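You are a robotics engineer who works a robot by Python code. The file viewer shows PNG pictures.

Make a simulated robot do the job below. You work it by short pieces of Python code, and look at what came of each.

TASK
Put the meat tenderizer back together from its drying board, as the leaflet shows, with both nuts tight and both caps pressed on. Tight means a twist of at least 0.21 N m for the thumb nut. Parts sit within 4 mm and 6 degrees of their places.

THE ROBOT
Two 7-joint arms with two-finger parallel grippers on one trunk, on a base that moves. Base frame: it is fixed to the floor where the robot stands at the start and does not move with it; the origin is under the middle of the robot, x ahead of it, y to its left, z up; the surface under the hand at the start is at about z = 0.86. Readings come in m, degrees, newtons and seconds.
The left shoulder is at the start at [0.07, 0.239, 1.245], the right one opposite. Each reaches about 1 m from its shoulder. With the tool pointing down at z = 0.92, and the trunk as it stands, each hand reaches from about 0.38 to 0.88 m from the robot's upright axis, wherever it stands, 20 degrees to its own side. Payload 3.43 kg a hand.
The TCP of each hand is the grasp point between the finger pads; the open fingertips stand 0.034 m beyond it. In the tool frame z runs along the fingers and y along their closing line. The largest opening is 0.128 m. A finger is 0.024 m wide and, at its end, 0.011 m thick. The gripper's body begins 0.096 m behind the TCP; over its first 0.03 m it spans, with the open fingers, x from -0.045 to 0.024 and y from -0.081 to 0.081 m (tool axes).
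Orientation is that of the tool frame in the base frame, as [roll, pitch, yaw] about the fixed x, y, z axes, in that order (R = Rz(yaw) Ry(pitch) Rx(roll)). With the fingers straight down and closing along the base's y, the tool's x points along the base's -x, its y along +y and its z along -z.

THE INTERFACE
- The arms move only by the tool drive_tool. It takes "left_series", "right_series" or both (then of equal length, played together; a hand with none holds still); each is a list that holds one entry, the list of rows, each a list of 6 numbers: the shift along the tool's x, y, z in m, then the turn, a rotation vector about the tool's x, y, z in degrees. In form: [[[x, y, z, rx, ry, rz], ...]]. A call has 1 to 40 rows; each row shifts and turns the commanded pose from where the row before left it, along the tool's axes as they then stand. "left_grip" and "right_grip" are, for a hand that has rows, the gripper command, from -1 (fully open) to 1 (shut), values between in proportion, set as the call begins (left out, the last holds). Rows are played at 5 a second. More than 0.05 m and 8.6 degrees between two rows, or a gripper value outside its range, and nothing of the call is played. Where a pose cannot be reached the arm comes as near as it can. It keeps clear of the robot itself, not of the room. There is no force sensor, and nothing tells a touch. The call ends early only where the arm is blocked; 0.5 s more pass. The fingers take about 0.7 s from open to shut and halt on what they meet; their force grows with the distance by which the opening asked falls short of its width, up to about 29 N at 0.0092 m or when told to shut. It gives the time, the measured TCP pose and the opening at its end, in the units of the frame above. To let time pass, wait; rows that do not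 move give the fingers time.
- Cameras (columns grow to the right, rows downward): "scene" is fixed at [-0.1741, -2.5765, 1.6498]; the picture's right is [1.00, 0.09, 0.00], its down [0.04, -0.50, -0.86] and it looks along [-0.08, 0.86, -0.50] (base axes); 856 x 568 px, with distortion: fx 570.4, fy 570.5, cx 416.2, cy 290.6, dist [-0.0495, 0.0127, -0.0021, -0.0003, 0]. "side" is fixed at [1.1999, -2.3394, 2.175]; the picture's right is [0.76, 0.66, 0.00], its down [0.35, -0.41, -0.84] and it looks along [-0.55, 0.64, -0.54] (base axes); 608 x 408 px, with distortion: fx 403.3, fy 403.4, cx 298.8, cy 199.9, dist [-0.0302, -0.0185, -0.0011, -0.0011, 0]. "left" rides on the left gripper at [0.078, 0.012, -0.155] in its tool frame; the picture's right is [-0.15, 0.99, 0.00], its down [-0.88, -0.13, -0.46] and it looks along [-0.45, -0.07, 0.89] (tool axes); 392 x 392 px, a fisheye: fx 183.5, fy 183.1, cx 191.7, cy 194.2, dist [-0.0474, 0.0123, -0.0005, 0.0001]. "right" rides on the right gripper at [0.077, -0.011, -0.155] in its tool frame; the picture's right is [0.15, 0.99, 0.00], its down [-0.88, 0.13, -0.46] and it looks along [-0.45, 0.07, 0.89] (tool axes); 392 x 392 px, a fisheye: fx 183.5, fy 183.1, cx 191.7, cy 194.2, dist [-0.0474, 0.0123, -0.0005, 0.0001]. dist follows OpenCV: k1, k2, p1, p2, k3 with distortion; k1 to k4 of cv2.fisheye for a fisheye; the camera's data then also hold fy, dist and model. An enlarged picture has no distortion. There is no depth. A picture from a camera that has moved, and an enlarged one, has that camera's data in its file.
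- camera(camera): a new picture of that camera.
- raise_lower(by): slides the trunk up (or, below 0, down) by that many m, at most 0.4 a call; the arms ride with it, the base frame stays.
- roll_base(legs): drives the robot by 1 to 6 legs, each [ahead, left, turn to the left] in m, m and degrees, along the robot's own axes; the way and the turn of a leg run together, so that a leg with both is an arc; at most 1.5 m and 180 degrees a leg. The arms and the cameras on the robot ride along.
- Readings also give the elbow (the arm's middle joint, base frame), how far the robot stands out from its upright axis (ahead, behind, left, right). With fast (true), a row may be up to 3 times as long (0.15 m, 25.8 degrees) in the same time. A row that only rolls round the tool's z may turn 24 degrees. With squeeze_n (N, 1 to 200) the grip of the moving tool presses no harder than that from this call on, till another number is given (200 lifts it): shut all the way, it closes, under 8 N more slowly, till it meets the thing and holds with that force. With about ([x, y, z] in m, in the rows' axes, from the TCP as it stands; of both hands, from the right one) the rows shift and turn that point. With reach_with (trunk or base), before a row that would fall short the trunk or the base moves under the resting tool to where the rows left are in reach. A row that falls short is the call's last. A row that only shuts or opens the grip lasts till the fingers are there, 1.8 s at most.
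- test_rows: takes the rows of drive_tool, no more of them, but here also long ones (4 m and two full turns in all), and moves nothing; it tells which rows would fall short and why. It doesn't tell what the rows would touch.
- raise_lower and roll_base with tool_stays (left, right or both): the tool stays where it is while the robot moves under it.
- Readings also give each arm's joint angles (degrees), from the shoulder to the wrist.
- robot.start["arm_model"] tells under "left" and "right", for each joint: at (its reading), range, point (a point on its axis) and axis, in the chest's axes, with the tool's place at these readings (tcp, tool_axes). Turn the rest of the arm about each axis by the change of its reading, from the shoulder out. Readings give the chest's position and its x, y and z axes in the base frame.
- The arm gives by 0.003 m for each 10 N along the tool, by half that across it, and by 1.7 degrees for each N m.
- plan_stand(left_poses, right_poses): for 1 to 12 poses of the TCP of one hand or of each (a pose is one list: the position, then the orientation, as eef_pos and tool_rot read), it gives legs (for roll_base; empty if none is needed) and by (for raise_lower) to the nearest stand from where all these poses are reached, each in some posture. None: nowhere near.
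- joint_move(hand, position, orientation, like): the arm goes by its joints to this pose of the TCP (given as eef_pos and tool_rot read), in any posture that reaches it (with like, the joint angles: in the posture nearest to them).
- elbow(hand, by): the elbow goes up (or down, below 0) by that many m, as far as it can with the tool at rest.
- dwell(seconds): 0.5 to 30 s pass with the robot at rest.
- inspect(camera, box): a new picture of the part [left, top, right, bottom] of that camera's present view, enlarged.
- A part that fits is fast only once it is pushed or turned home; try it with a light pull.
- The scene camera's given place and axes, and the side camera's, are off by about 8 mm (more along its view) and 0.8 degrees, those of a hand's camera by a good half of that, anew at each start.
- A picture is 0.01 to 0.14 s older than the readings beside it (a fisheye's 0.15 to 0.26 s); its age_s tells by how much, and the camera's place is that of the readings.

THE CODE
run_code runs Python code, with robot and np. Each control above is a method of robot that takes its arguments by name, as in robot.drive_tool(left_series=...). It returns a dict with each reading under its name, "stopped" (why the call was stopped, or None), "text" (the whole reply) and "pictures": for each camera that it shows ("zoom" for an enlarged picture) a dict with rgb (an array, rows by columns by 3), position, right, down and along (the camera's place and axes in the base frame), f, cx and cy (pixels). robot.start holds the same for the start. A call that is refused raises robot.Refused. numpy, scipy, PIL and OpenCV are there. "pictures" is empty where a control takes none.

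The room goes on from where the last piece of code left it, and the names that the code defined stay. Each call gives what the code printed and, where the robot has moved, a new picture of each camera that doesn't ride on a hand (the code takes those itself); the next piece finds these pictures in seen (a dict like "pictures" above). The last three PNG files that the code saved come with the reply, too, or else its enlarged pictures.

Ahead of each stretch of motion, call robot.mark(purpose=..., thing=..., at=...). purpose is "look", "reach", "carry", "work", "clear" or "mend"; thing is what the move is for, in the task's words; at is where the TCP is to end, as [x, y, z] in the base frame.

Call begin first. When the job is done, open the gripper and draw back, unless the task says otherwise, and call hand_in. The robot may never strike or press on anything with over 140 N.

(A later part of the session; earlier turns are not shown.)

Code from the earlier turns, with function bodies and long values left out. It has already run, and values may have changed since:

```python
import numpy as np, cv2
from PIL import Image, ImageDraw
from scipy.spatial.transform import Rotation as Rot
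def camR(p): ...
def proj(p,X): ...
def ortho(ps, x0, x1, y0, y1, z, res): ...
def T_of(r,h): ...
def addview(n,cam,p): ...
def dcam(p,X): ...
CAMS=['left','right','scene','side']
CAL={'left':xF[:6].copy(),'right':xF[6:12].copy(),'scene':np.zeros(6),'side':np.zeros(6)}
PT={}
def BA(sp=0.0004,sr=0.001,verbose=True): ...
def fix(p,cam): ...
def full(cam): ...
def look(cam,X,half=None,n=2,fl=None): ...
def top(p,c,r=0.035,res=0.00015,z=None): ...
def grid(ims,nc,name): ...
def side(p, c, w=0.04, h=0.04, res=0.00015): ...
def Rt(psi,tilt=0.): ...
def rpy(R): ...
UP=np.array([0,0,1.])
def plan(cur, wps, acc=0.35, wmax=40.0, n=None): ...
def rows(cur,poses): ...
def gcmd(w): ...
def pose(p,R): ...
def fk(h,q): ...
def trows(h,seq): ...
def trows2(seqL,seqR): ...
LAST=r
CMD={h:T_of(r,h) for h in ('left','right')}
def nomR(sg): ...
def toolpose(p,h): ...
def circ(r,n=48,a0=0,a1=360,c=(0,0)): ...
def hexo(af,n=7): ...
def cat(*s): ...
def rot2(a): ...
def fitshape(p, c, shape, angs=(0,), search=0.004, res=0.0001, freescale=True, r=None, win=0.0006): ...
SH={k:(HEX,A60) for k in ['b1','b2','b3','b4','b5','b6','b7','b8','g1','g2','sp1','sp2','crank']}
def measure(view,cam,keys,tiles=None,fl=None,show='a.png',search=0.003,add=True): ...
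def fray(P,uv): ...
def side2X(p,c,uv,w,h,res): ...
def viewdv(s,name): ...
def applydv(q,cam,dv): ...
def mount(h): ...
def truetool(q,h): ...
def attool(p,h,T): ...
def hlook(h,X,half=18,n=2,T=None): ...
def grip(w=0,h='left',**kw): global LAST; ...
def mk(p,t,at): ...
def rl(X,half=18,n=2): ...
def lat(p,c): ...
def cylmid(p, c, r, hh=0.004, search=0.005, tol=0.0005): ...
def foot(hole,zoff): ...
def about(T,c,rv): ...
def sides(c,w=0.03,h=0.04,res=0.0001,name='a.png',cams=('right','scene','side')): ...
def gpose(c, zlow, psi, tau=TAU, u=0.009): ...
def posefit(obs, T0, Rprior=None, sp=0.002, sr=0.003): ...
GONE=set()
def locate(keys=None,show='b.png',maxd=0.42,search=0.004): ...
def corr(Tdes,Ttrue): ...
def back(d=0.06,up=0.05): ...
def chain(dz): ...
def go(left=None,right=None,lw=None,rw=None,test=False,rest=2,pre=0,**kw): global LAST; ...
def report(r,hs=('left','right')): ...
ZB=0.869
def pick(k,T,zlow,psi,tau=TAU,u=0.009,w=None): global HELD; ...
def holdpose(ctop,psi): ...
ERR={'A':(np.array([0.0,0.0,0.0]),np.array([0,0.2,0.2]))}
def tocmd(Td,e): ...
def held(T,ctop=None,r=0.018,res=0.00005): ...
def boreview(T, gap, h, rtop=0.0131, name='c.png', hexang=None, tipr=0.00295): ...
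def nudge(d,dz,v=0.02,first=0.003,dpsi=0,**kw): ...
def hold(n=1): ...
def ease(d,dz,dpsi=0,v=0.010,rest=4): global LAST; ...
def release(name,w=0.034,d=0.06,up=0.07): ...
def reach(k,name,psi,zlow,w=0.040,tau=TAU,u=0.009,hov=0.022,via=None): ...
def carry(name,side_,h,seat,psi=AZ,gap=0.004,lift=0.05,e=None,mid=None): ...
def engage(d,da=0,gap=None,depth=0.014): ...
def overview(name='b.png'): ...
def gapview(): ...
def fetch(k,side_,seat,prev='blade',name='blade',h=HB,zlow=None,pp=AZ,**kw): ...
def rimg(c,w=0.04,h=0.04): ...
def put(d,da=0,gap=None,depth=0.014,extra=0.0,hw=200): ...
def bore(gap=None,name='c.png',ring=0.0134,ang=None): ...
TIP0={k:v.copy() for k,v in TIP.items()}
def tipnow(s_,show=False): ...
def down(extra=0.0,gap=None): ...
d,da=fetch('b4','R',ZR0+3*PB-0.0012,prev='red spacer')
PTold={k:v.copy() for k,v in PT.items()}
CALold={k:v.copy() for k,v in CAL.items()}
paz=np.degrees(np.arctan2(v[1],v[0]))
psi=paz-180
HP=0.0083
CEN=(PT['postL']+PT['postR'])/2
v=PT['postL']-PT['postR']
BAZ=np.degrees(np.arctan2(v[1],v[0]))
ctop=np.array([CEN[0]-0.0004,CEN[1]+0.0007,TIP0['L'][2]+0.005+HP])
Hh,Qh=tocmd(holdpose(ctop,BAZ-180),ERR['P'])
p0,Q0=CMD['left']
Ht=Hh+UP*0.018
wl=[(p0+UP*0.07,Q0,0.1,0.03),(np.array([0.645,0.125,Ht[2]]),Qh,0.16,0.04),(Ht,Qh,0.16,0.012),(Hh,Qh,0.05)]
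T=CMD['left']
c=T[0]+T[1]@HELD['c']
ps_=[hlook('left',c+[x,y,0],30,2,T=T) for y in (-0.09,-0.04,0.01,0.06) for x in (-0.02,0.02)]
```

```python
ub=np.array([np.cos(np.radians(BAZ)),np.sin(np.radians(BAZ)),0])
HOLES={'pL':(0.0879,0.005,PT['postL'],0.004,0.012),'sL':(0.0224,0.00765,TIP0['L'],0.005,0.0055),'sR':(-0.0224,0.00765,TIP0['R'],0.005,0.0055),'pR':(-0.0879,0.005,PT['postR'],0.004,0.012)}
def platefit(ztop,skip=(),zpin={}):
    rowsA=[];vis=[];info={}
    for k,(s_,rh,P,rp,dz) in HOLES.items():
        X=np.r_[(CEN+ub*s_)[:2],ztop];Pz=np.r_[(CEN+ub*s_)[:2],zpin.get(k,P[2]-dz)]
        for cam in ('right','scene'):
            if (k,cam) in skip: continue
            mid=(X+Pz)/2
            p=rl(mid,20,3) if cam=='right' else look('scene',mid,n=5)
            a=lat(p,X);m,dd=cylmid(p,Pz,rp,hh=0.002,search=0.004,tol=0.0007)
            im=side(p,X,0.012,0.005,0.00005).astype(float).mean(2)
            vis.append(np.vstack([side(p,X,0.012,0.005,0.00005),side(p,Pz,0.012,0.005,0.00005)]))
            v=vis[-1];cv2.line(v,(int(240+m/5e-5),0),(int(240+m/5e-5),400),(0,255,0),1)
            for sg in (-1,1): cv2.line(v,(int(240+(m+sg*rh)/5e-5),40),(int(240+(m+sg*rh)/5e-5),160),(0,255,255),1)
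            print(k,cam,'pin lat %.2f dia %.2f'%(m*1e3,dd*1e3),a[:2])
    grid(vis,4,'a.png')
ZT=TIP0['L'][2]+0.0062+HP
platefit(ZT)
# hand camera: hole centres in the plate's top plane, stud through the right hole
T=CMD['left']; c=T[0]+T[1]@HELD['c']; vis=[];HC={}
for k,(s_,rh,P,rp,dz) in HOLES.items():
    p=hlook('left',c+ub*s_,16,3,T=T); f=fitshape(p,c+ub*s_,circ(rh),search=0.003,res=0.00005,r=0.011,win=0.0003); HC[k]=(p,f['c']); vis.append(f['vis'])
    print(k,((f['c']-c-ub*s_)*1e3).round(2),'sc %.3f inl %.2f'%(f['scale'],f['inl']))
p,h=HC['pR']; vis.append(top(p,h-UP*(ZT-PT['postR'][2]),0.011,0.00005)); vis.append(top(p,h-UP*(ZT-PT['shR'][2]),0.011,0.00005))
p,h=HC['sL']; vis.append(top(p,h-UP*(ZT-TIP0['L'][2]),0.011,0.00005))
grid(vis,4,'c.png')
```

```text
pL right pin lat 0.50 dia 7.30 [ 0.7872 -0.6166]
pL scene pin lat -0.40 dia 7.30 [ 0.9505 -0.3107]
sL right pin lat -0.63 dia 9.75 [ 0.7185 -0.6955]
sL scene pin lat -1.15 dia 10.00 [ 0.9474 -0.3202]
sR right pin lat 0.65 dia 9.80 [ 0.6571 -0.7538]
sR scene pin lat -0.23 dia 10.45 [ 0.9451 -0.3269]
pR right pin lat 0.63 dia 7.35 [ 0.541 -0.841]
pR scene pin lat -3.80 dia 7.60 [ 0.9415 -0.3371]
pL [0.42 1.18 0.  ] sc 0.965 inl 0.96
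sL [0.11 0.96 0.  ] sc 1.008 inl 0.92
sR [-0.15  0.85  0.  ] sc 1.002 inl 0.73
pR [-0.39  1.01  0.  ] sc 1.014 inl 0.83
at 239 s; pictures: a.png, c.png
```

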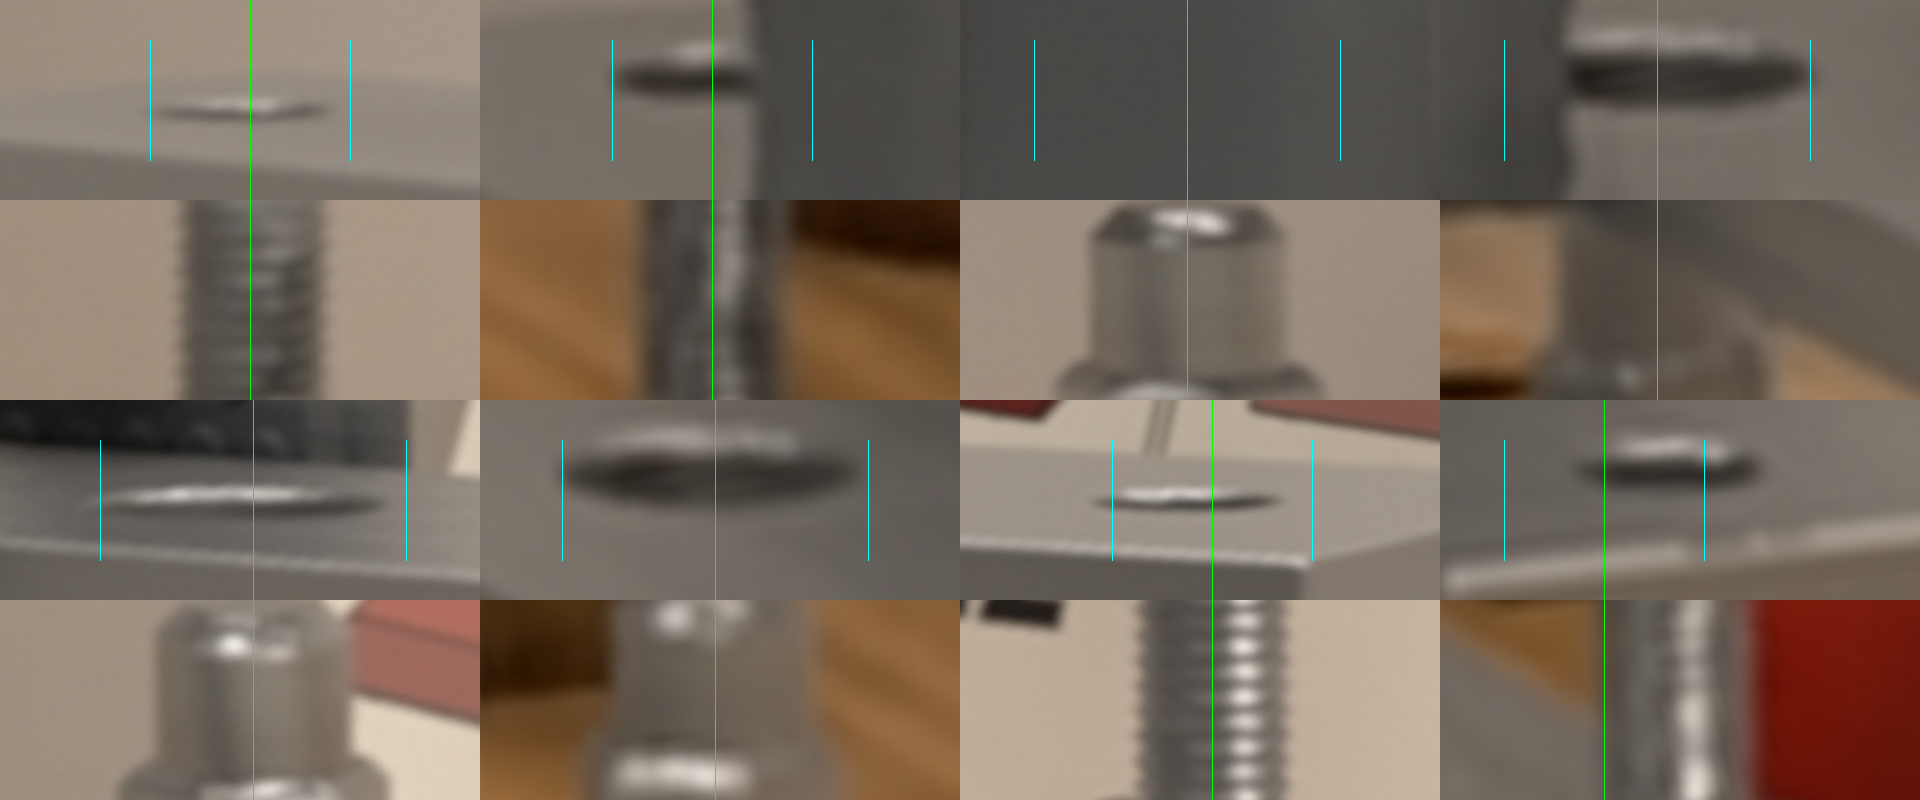

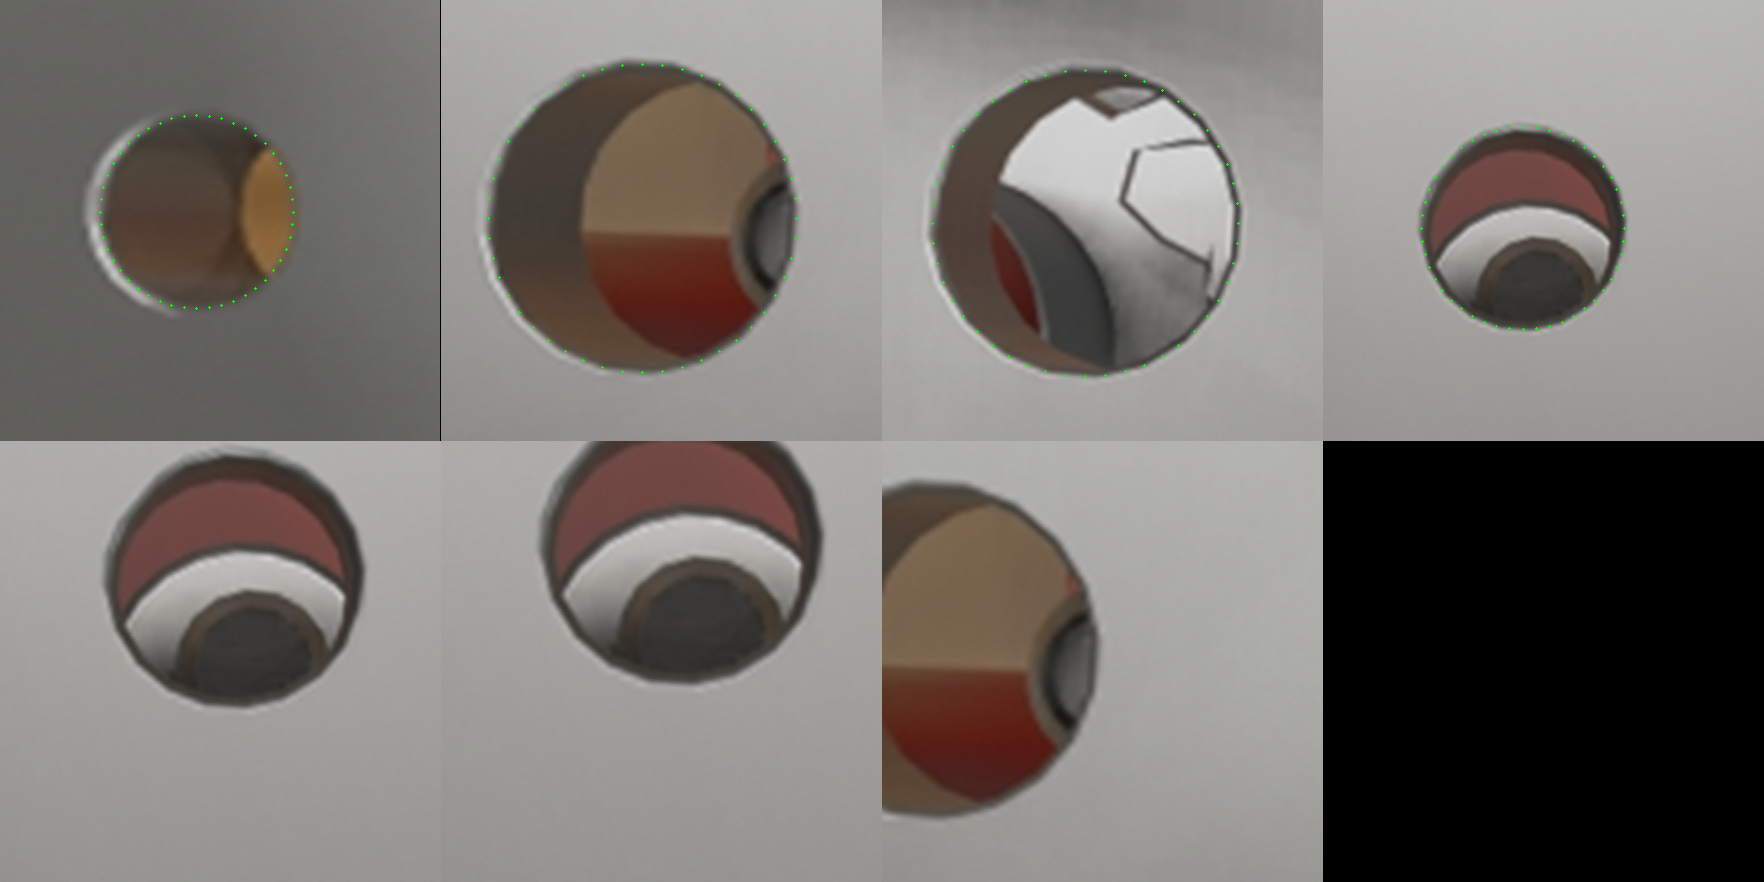

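```python
def slide(d,zs,da=0,rest=4):
    global LAST
    p,Q=CMD['left'];c=p+Q@HELD['c'];p,Q=about((p,Q),c,[0,0,da]);p=p+np.r_[d[0],d[1],0]
    ps_=[(p-UP*z,Q) for z in zs]
    LAST=robot.drive_tool(left_series=[rows(CMD['left'],ps_)+[[0.]*6]*rest]);CMD['left']=ps_[-1];report(LAST,['left'])
slide([-0.0003,-0.0014],np.array([0.5,4,8,12,14,16,18,21,25,29,33])*1e-3)
ZT2=ZT-0.033
platefit(ZT2,zpin={'sL':TIP0['L'][2]-0.0055,'sR':1.000})
T=CMD['left']; c=T[0]+T[1]@HELD['c']; vis=[]
for k,(s_,rh,P,rp,dz) in HOLES.items():
    p=hlook('left',c+ub*s_,16,3,T=T); f=fitshape(p,c+ub*s_,circ(rh),search=0.003,res=0.00005,r=0.011,win=0.0003); HC[k]=(p,f['c']); vis.append(f['vis'])
    print(k,((f['c']-c-ub*s_)*1e3).round(2),'sc %.3f inl %.2f'%(f['scale'],f['inl']))
p,h=HC['pR']; vis.append(top(p,h-UP*(ZT2-PT['postR'][2]),0.011,0.00005))
p,h=HC['sR']; vis.append(top(p,h-UP*(ZT2-TIP0['R'][2]),0.011,0.00005))
grid(vis,4,'c.png')
sides(np.r_[CEN[:2],1.01],0.095,0.045,0.0002,name='b.png',cams=('right','scene'))
```

```text
left [ 0.6489 -0.1499  1.049 ] err [ 0.9 -0.3  4. ] [-0.05  0.39  0.31] w 0.0395 [93, 21, -111, 99, -90, 69, 7] t 242.5 cz 1.39
pL right pin lat 0.55 dia 7.30 [ 0.7872 -0.6166]
pL scene pin lat -0.40 dia 7.30 [ 0.9505 -0.3107]
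sL right pin lat -0.85 dia 9.60 [ 0.7185 -0.6955]
sL scene pin lat -0.60 dia 9.30 [ 0.9474 -0.3202]
sR right pin lat 2.73 dia 9.35 [ 0.6571 -0.7538]
sR scene pin lat -2.03 dia 9.45 [ 0.9451 -0.3269]
pR right pin lat 0.70 dia 7.30 [ 0.541 -0.841]
pR scene pin lat -0.20 dia 7.70 [ 0.9415 -0.3371]
pL [0.43 1.18 0.  ] sc 0.970 inl 0.81
sL [0.17 1.16 0.  ] sc 1.020 inl 0.85
sR [-0.1   0.82  0.  ] sc 1.006 inl 0.92
pR [-0.4   1.02  0.  ] sc 1.014 inl 0.83
at 243 s; pictures: scene, side, a.png, c.png, b.png
```

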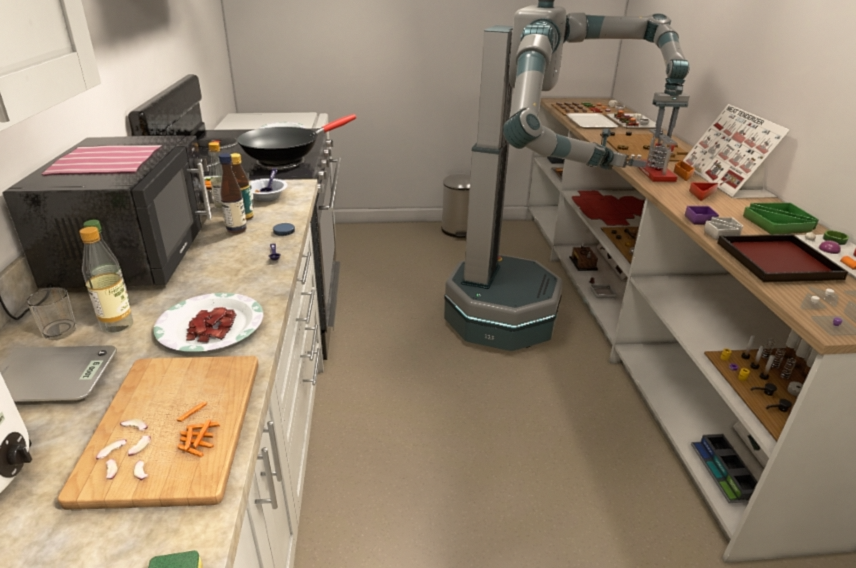

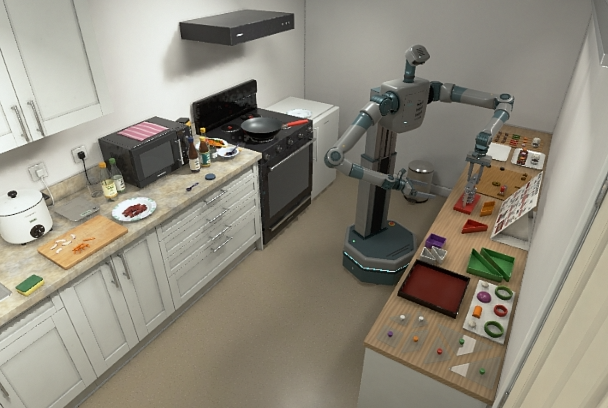

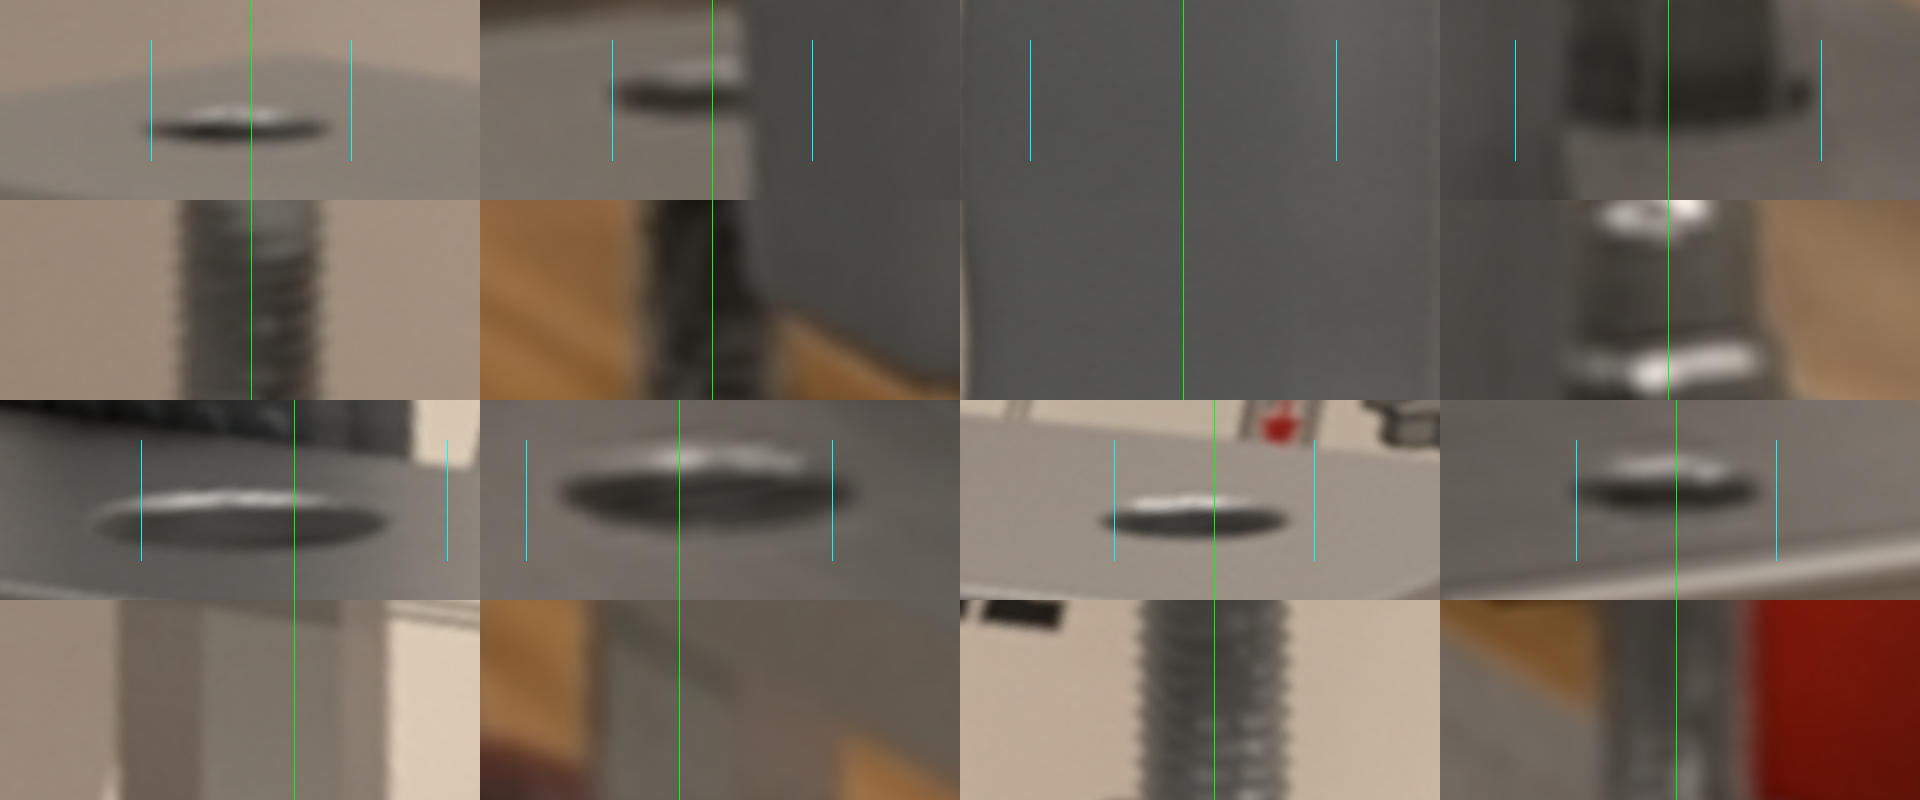

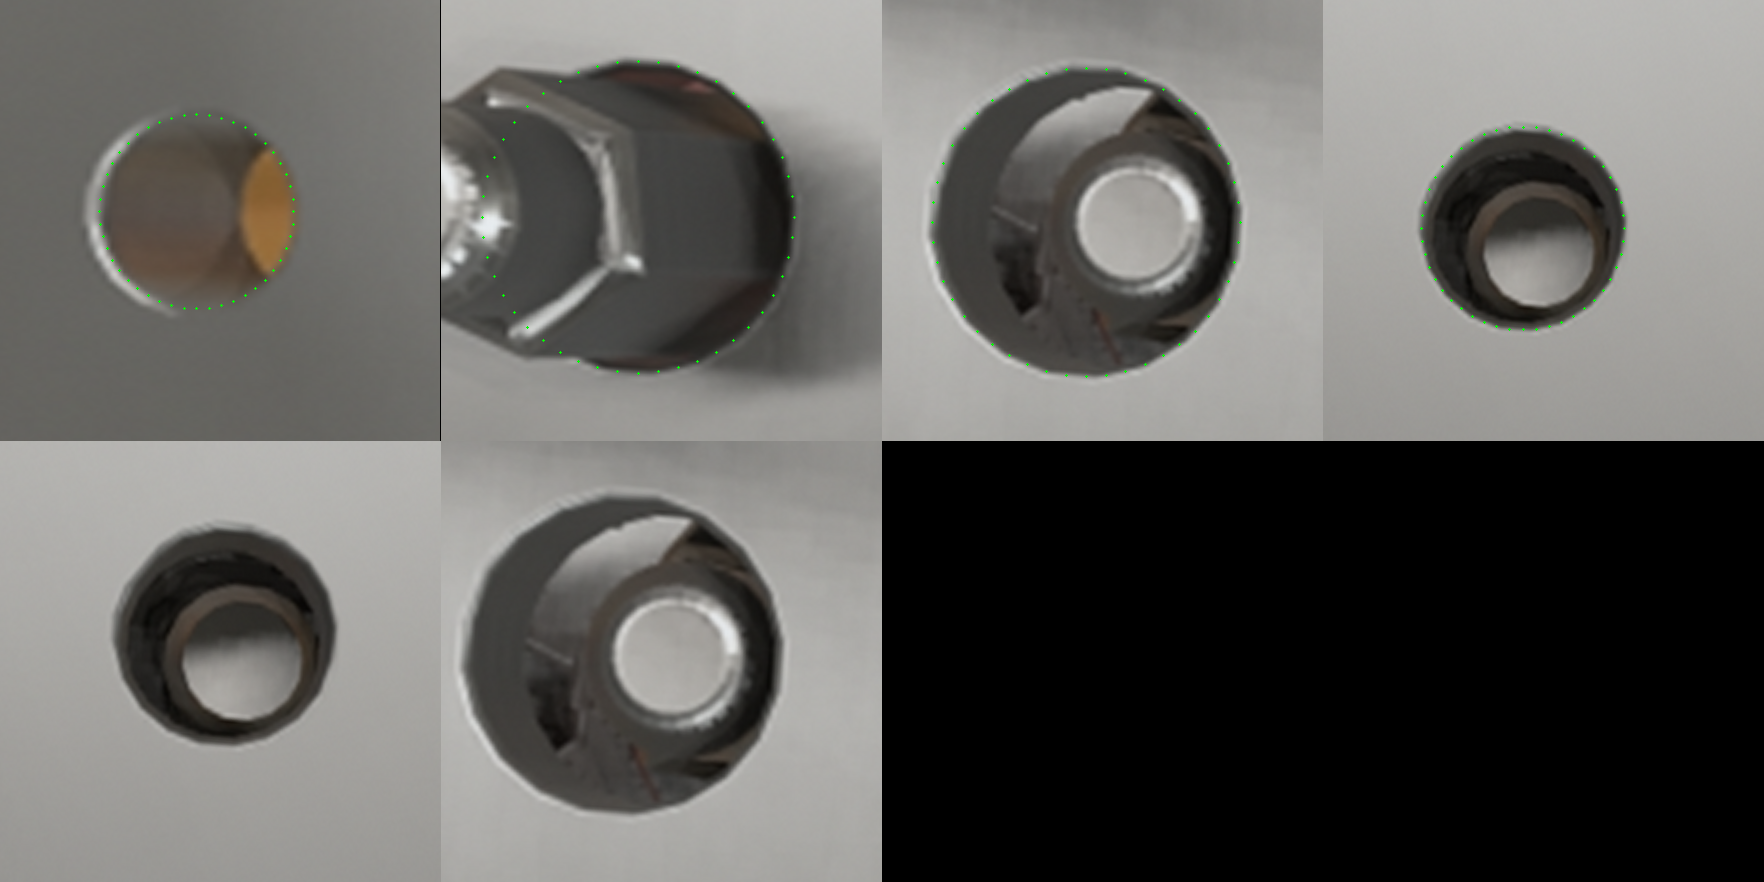

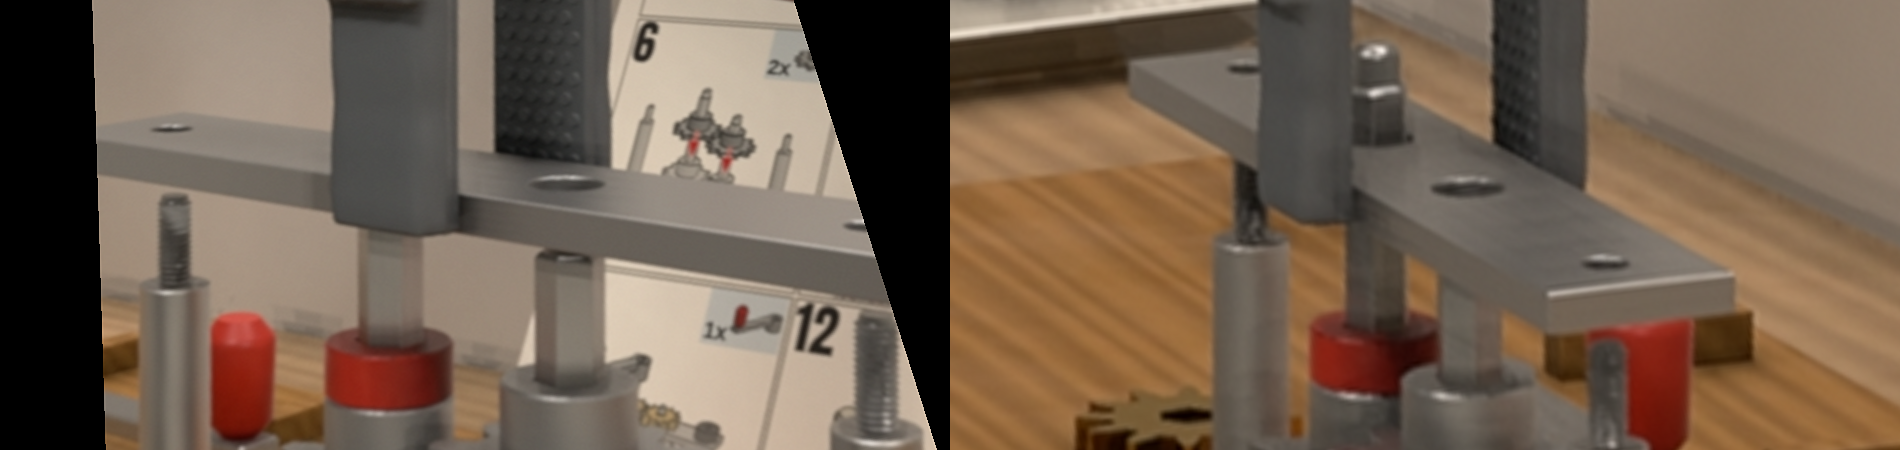

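```python
slide([0.0001,-0.0009],np.array([0.3,2,4,5.5,7,8.5,10,12])*1e-3,rest=3)
T=CMD['left']; c=T[0]+T[1]@HELD['c']; vis=[]
for k,(s_,rh,P,rp,dz) in HOLES.items():
    p=hlook('left',c+ub*s_,16,3,T=T); vis.append(top(p,c+ub*s_,0.011,0.00005))
grid(vis,4,'c.png')
sides(np.r_[CEN[:2],1.01],0.095,0.045,0.0002,name='b.png',cams=('right','scene'))
```

```text
left [ 0.6491 -0.1519  1.0373] err [ 1.  -1.4  4.3] [-0.05  0.39  0.31] w 0.0395 [92, 20, -112, 98, -90, 68, 7] t 244.8 cz 1.3935
at 245 s; pictures: scene, side, c.png, b.png
```

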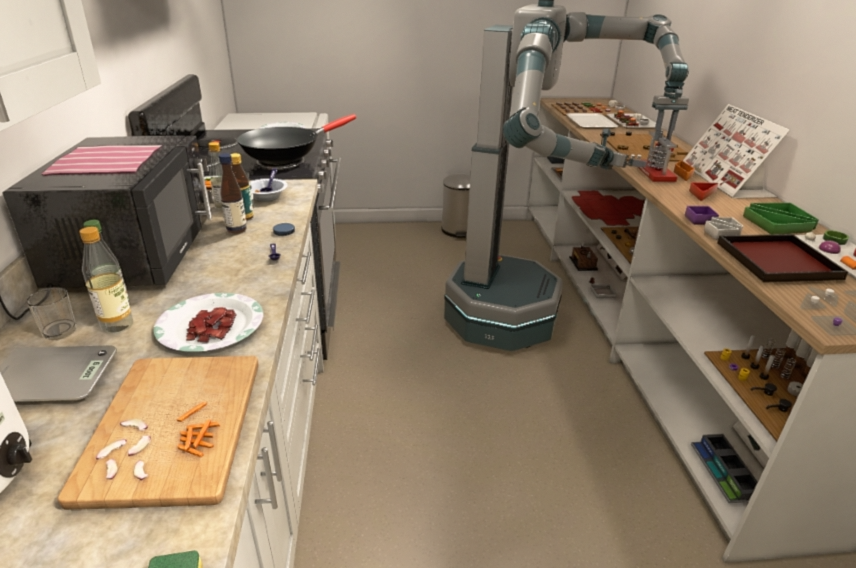

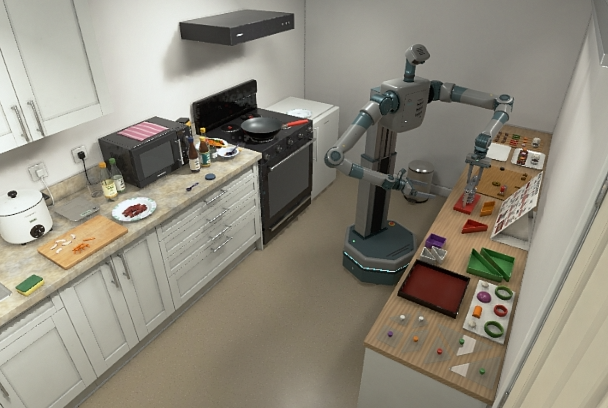

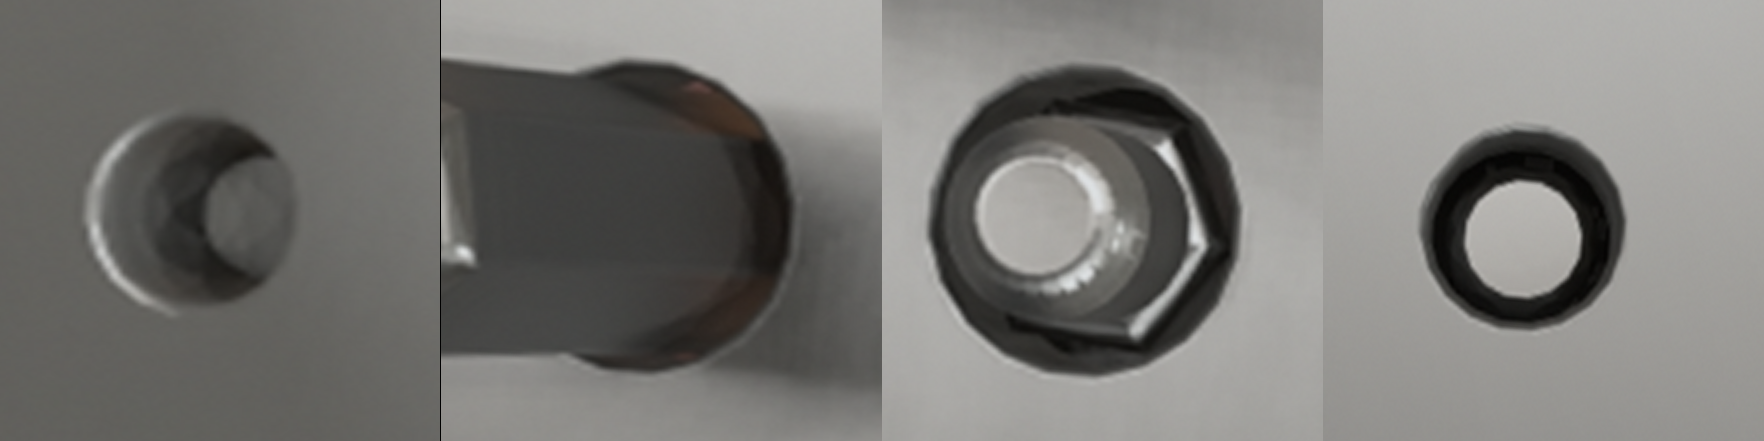

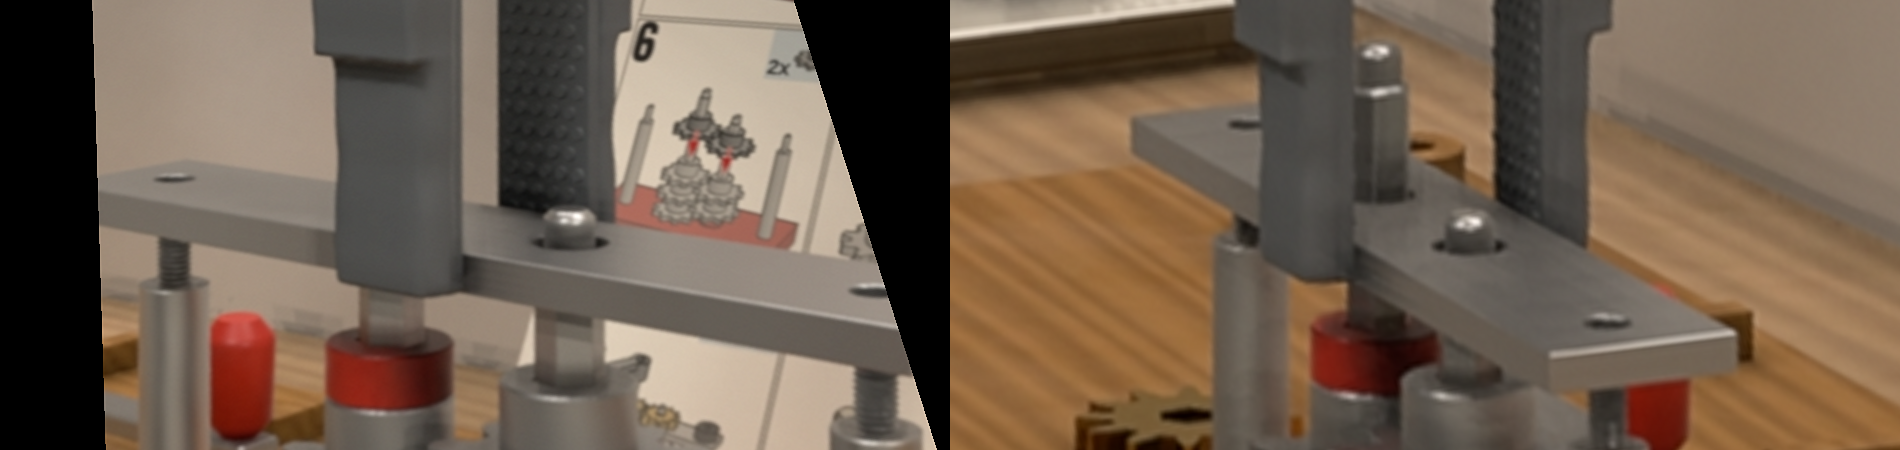

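```python
slide([0,0],np.array([4,8,11.5,14.2])*1e-3,rest=3)
def ends(name='a.png',z=0.995,w=0.025,h=0.025):
    ims=[]
    for k in ('postL','postR'):
        c=np.r_[PT[k][:2],z];ims+=[side(rl(c,18,3),c,w,h,w/245),side(look('scene',c,n=4),c,w,h,w/245)]
    grid(ims,4,name)
ends()
```

```text
left [ 0.6487 -0.152   1.0226] err [ 0.6 -1.5  3.8] [-0.05  0.39  0.31] w 0.0395 [91, 20, -112, 97, -92, 67, 7] t 246.3 cz 1.3935
at 246 s; pictures: scene, side, a.png
```

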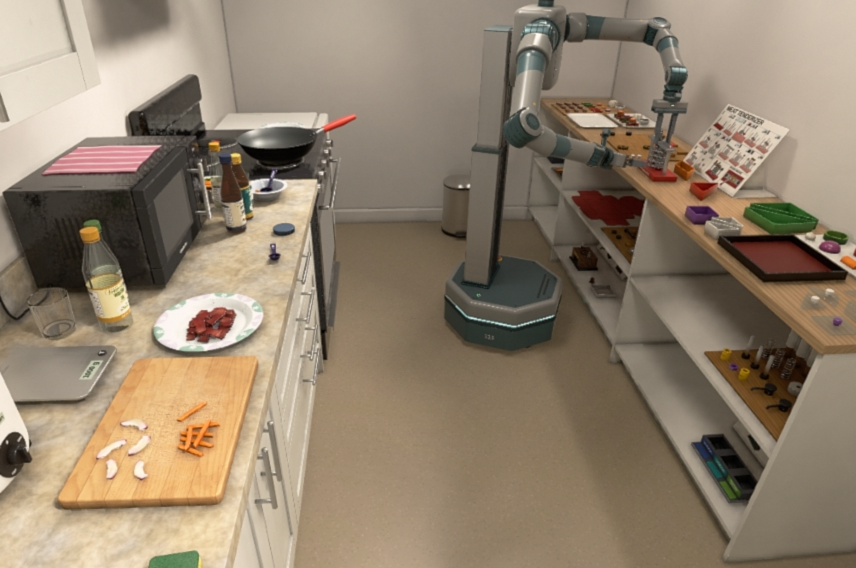

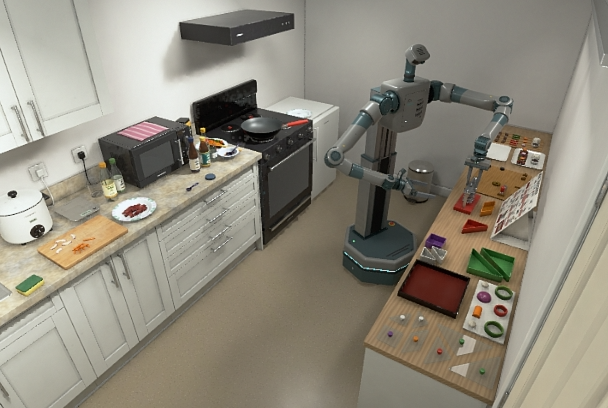

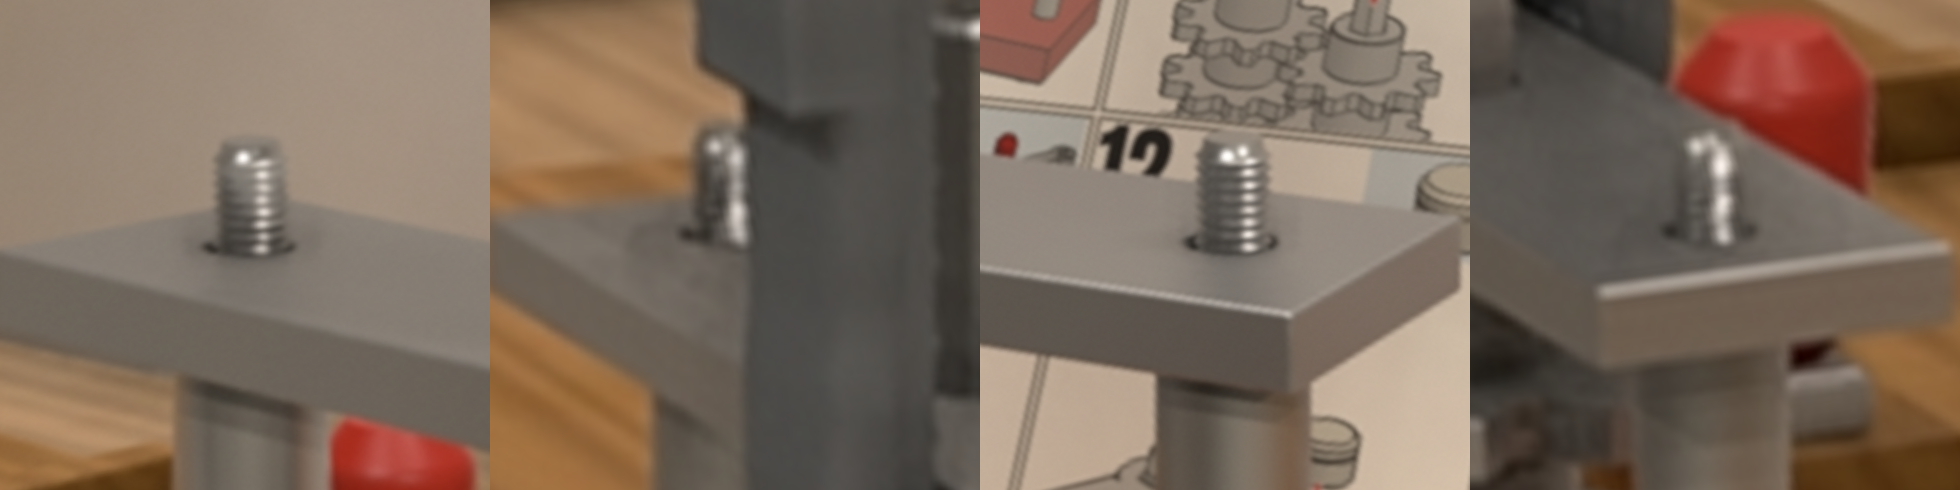

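```python
slide([0,0],np.array([1.2])*1e-3,rest=0)
p0,Q0=CMD['left'];B=p0+[-0.002,0.035,0.075]
mk('clear','top plate',B);grip(0.048)
go(left=[(p0+UP*0.02,Q0,0.12,0.015),(B,Q0,0.15)],rest=0)
N=np.r_[PT['postR'][:2],1.04]
for a0 in (75,65):
    print(a0,trows('left',[(N+UP*0.05,Rt(0)),(N,Rt(a0))]+[(N,Rt(a0-k*110)) for k in (1,2,3)]))
ERR['B']=(np.array([-0.0018,0.0003,0.002]),np.array([-0.25,0.35,0.3]))
psi=70.
Pg,Qg=tocmd(gpose(PT['nutB'],ZB+0.0025,psi,0,0),ERR['B']);mk('reach','thumb nut',Pg);Hh=Pg+UP*0.024
go(left=[(np.array([0.655,0.15,1.06]),Rt(-8),0.22,0.08),(Hh+UP*0.05,Qg,0.22,0.04),(Hh,Qg,0.1)],lw=0.044,rest=4)
T=locate(maxd=0.45); ends()
p=hlook('left',PT['nutB'],22,3,T=T);f=fitshape(p,PT['nutB'],circ(0.0048),search=0.003,res=0.00005,r=0.02);print((f['c']-PT['nutB'])*1e3,f['scale'],f['inl']);Image.fromarray(np.clip(f['vis']*1.6,0,255).astype(np.uint8)).save('c.png')
```

```text
left [ 0.6493 -0.1506  1.0224] err [ 1.2 -0.1  4.8] [-0.05  0.39  0.31] w 0.0395 [91, 20, -112, 97, -92, 67, 7] t 246.9 cz 1.3935
grip 0.0487 None 247.4
5 rows left [ 0.6478 -0.1165  1.0972] err [ 1.7 -1.   4.6] [-0.04  0.29  0.31] w 0.0487 [99, 25, -111, 104, -86, 71, 6] t 248.9 cz 1.3865
75 every row is in reach
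65 left hand would fall short: row 5 (row 5: joint 7 at its end (1 is at the shoulder); short by 0.0 m and 3.0 degrees; another posture of the arm reaches the last pose; with reach_with the robot looks for a place from which the rows are in reach)
24 rows left [0.6711 0.4301 0.9317] err [-2.5 -0.5  4.2] [-0.12  0.41  0.3 ] w 0.0445 [83, 78, -119, 90, -91, 54, 97] t 255.3 cz 1.3922
locate ['nutB'] true-cmd [-2.55  1.06 -0.02] [-0.13  0.35  0.29] sd [0.42 0.71 1.91] max 0.1 | read [-2.7  0.   4.1]
[0. 0. 0.] 1.0000000000000007 0.8958333333333334
at 255 s; pictures: scene, side, b.png, a.png, c.png
```

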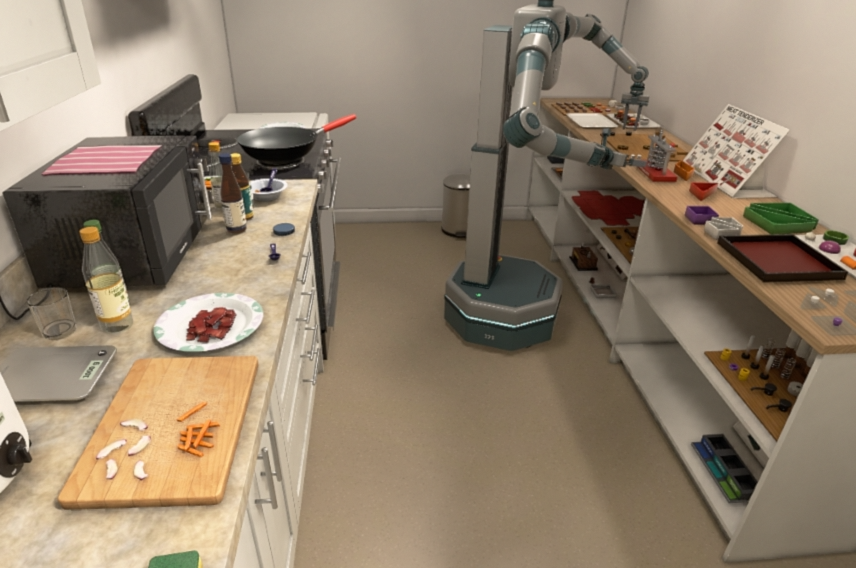

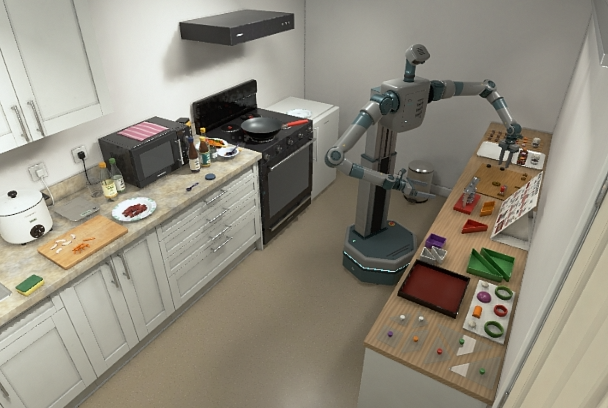

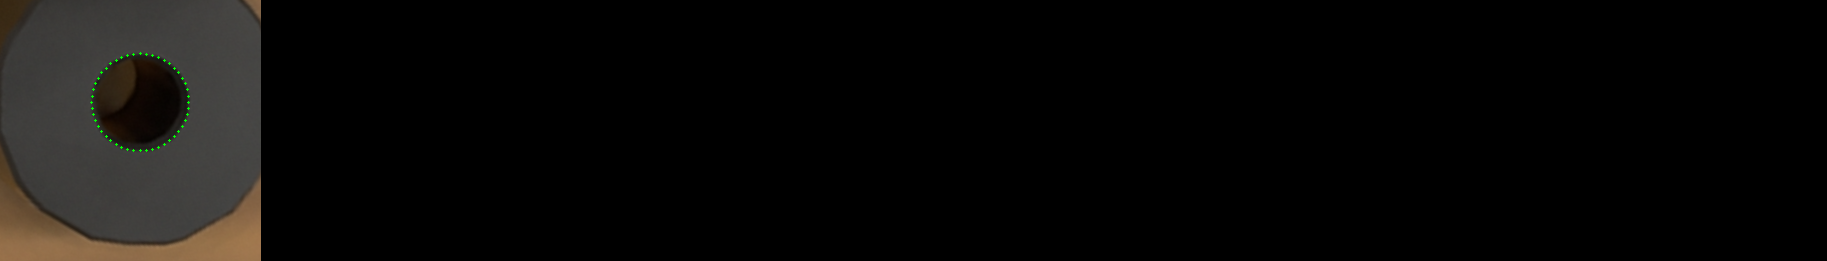

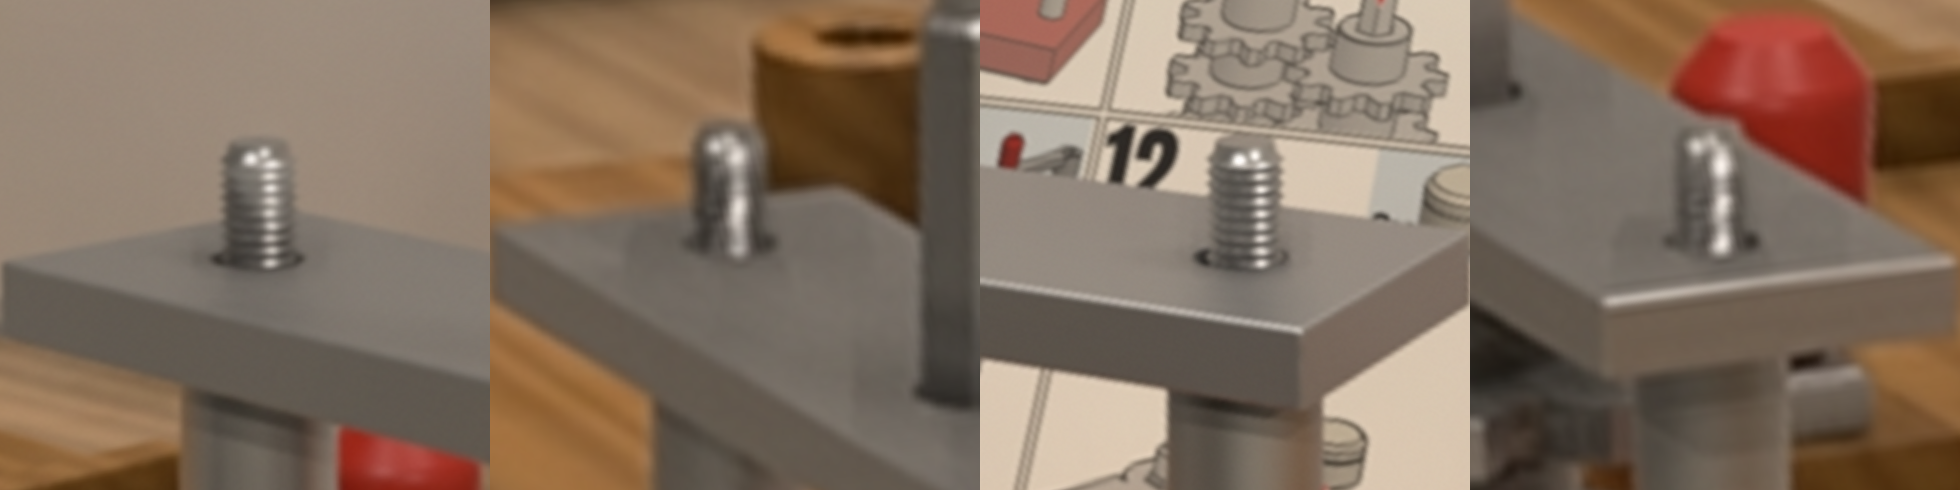

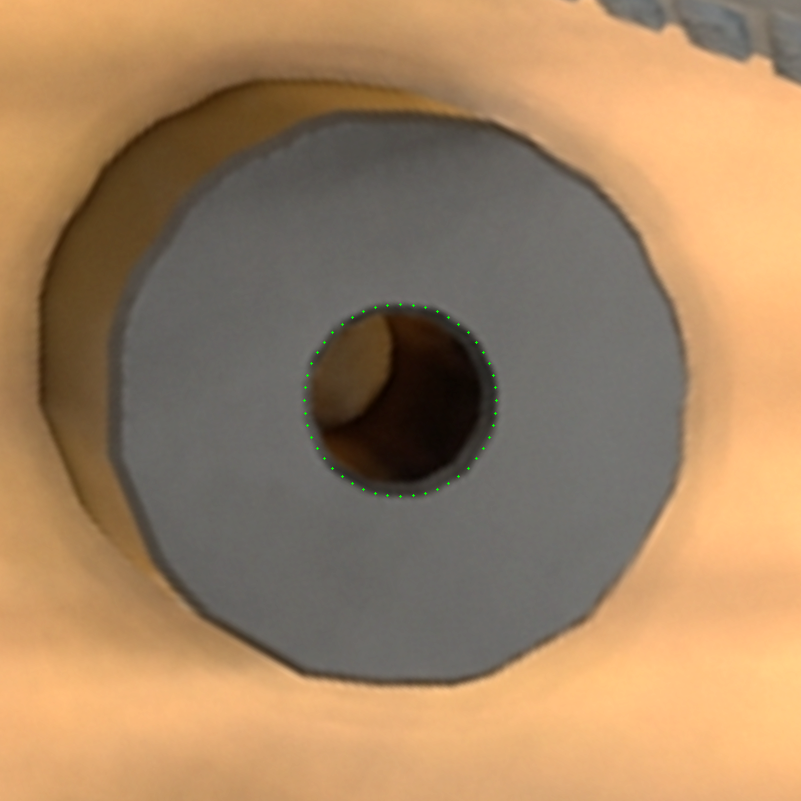

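```python
def locate(keys=None,show='b.png',maxd=0.45,search=0.005):
    T0=CMD['left'];fl=full('left');Tr=toolpose(fl,'left');Te=T_of(LAST,'left');cam=attool(fl,'left',T0);obs=[];vis=[];used=[]
    Tp=((Tr[0]+Te[0])/2,Rot.from_matrix([Tr[1],Te[1]]).mean().as_matrix());cam=attool(fl,'left',Tp)
    for k in keys or [k for k in SH if k not in GONE]:
        v=PT[k]-cam['position'];d=v@camR(cam)/np.linalg.norm(v);uv=proj(cam,PT[k])
        if np.linalg.norm(v)>maxd or d[2]<0.55 or uv[1]>250 or -v[2]/np.linalg.norm(v)<0.55: continue
        p=hlook('left',PT[k],20,2,T=Tp);f=fitshape(p,PT[k],SH[k][0],SH[k][1],search=search,r=0.016)
        if f['inl']>0.8 and abs(f['scale']-1.005)<0.035:
            obs.append((PT[k],dcam(p,f['c']),0.0006));used.append(k);vis.append(f['vis'])
    if len(obs)==0: print('nothing seen'); return Tp
    T,sd,mx=posefit(obs,Tp,sp=0.0009,sr=0.0015)
    print('locate',used,'true-cmd',((T[0]-T0[0])*1e3).round(2),Rot.from_matrix(T[1]@T0[1].T).as_rotvec(degrees=True).round(2),'sd',(sd[:3]*1e3).round(2),'max',round(mx,1),'| read',((Tp[0]-T0[0])*1e3).round(1))
    if show: grid(vis,6,show)
    return T
GONE.update(['hL','hR'])
T=locate(show=None)
Tc=pick('nutB',T,ZB+0.0025,57.4,tau=0,u=0)
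assert 0.027<LAST['left_gripper_width']<0.031
HN=0.014; ZP=0.9949
ERR['N']=(np.array([0.001,-0.001,0.004]),np.array([-0.1,0.38,0.3]))
PS0=76.
Hh,Qh=tocmd(holdpose(PT['postR']+[0,0,HN+0.004],PS0),ERR['N']);mk('carry','thumb nut',Hh-UP*0.016)
p0,Q0=CMD['left'];zt=1.0406+0.02+0.0315
go(left=[(p0+UP*0.06,Q0,0.12,0.03),(np.array([0.655,0.02,zt]),Qh,0.22,0.06),(np.r_[Hh[:2],zt],Qh,0.2,0.025),(Hh,Qh,0.07)],rest=5)
def nutview(k,z=1.012,name='a.png'):
    c=np.r_[PT[k][:2],z];grid([side(rl(c,18,3),c,0.032,0.028,0.0001),side(look('scene',c,n=5),c,0.032,0.028,0.0001),side(look('side',c,n=5),c,0.032,0.028,0.0001)],3,name)
nutview('postR')
T=CMD['left'];c=T[0]+T[1]@HELD['c'];p=hlook('left',c,20,3,T=T);f=fitshape(p,c,circ(0.0048),search=0.003,res=0.00005,r=0.02);print((f['c']-c)*1e3,f['scale'],f['inl']);Image.fromarray(np.clip(f['vis']*1.5,0,255).astype(np.uint8)).save('c.png')
```

```text
locate ['nutB'] true-cmd [-1.8   2.35  3.64] [-0.12  0.37  0.3 ] sd [0.26 0.42 1.07] max 0.2 | read [-2.6 -0.2  4.1]
4 rows left [0.6715 0.4288 0.9062] err [-2.1  0.2  4.3] [-0.1   0.67  0.3 ] w 0.0445 [80, 76, -119, 87, -91, 51, 84] t 256.6 cz 1.3922
grip 0.027 None 257.3
Traceback (most recent call last):
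  File "code71", line 19, in <module>
    assert 0.027<LAST['left_gripper_width']<0.031
           ^^^^^^^^^^^^^^^^^^^^^^^^^^^^^^^^^^^^^^
AssertionError
at 257 s; pictures: scene, side, 1421_zoom.png, 1422_zoom.png, 1423_zoom.png
```

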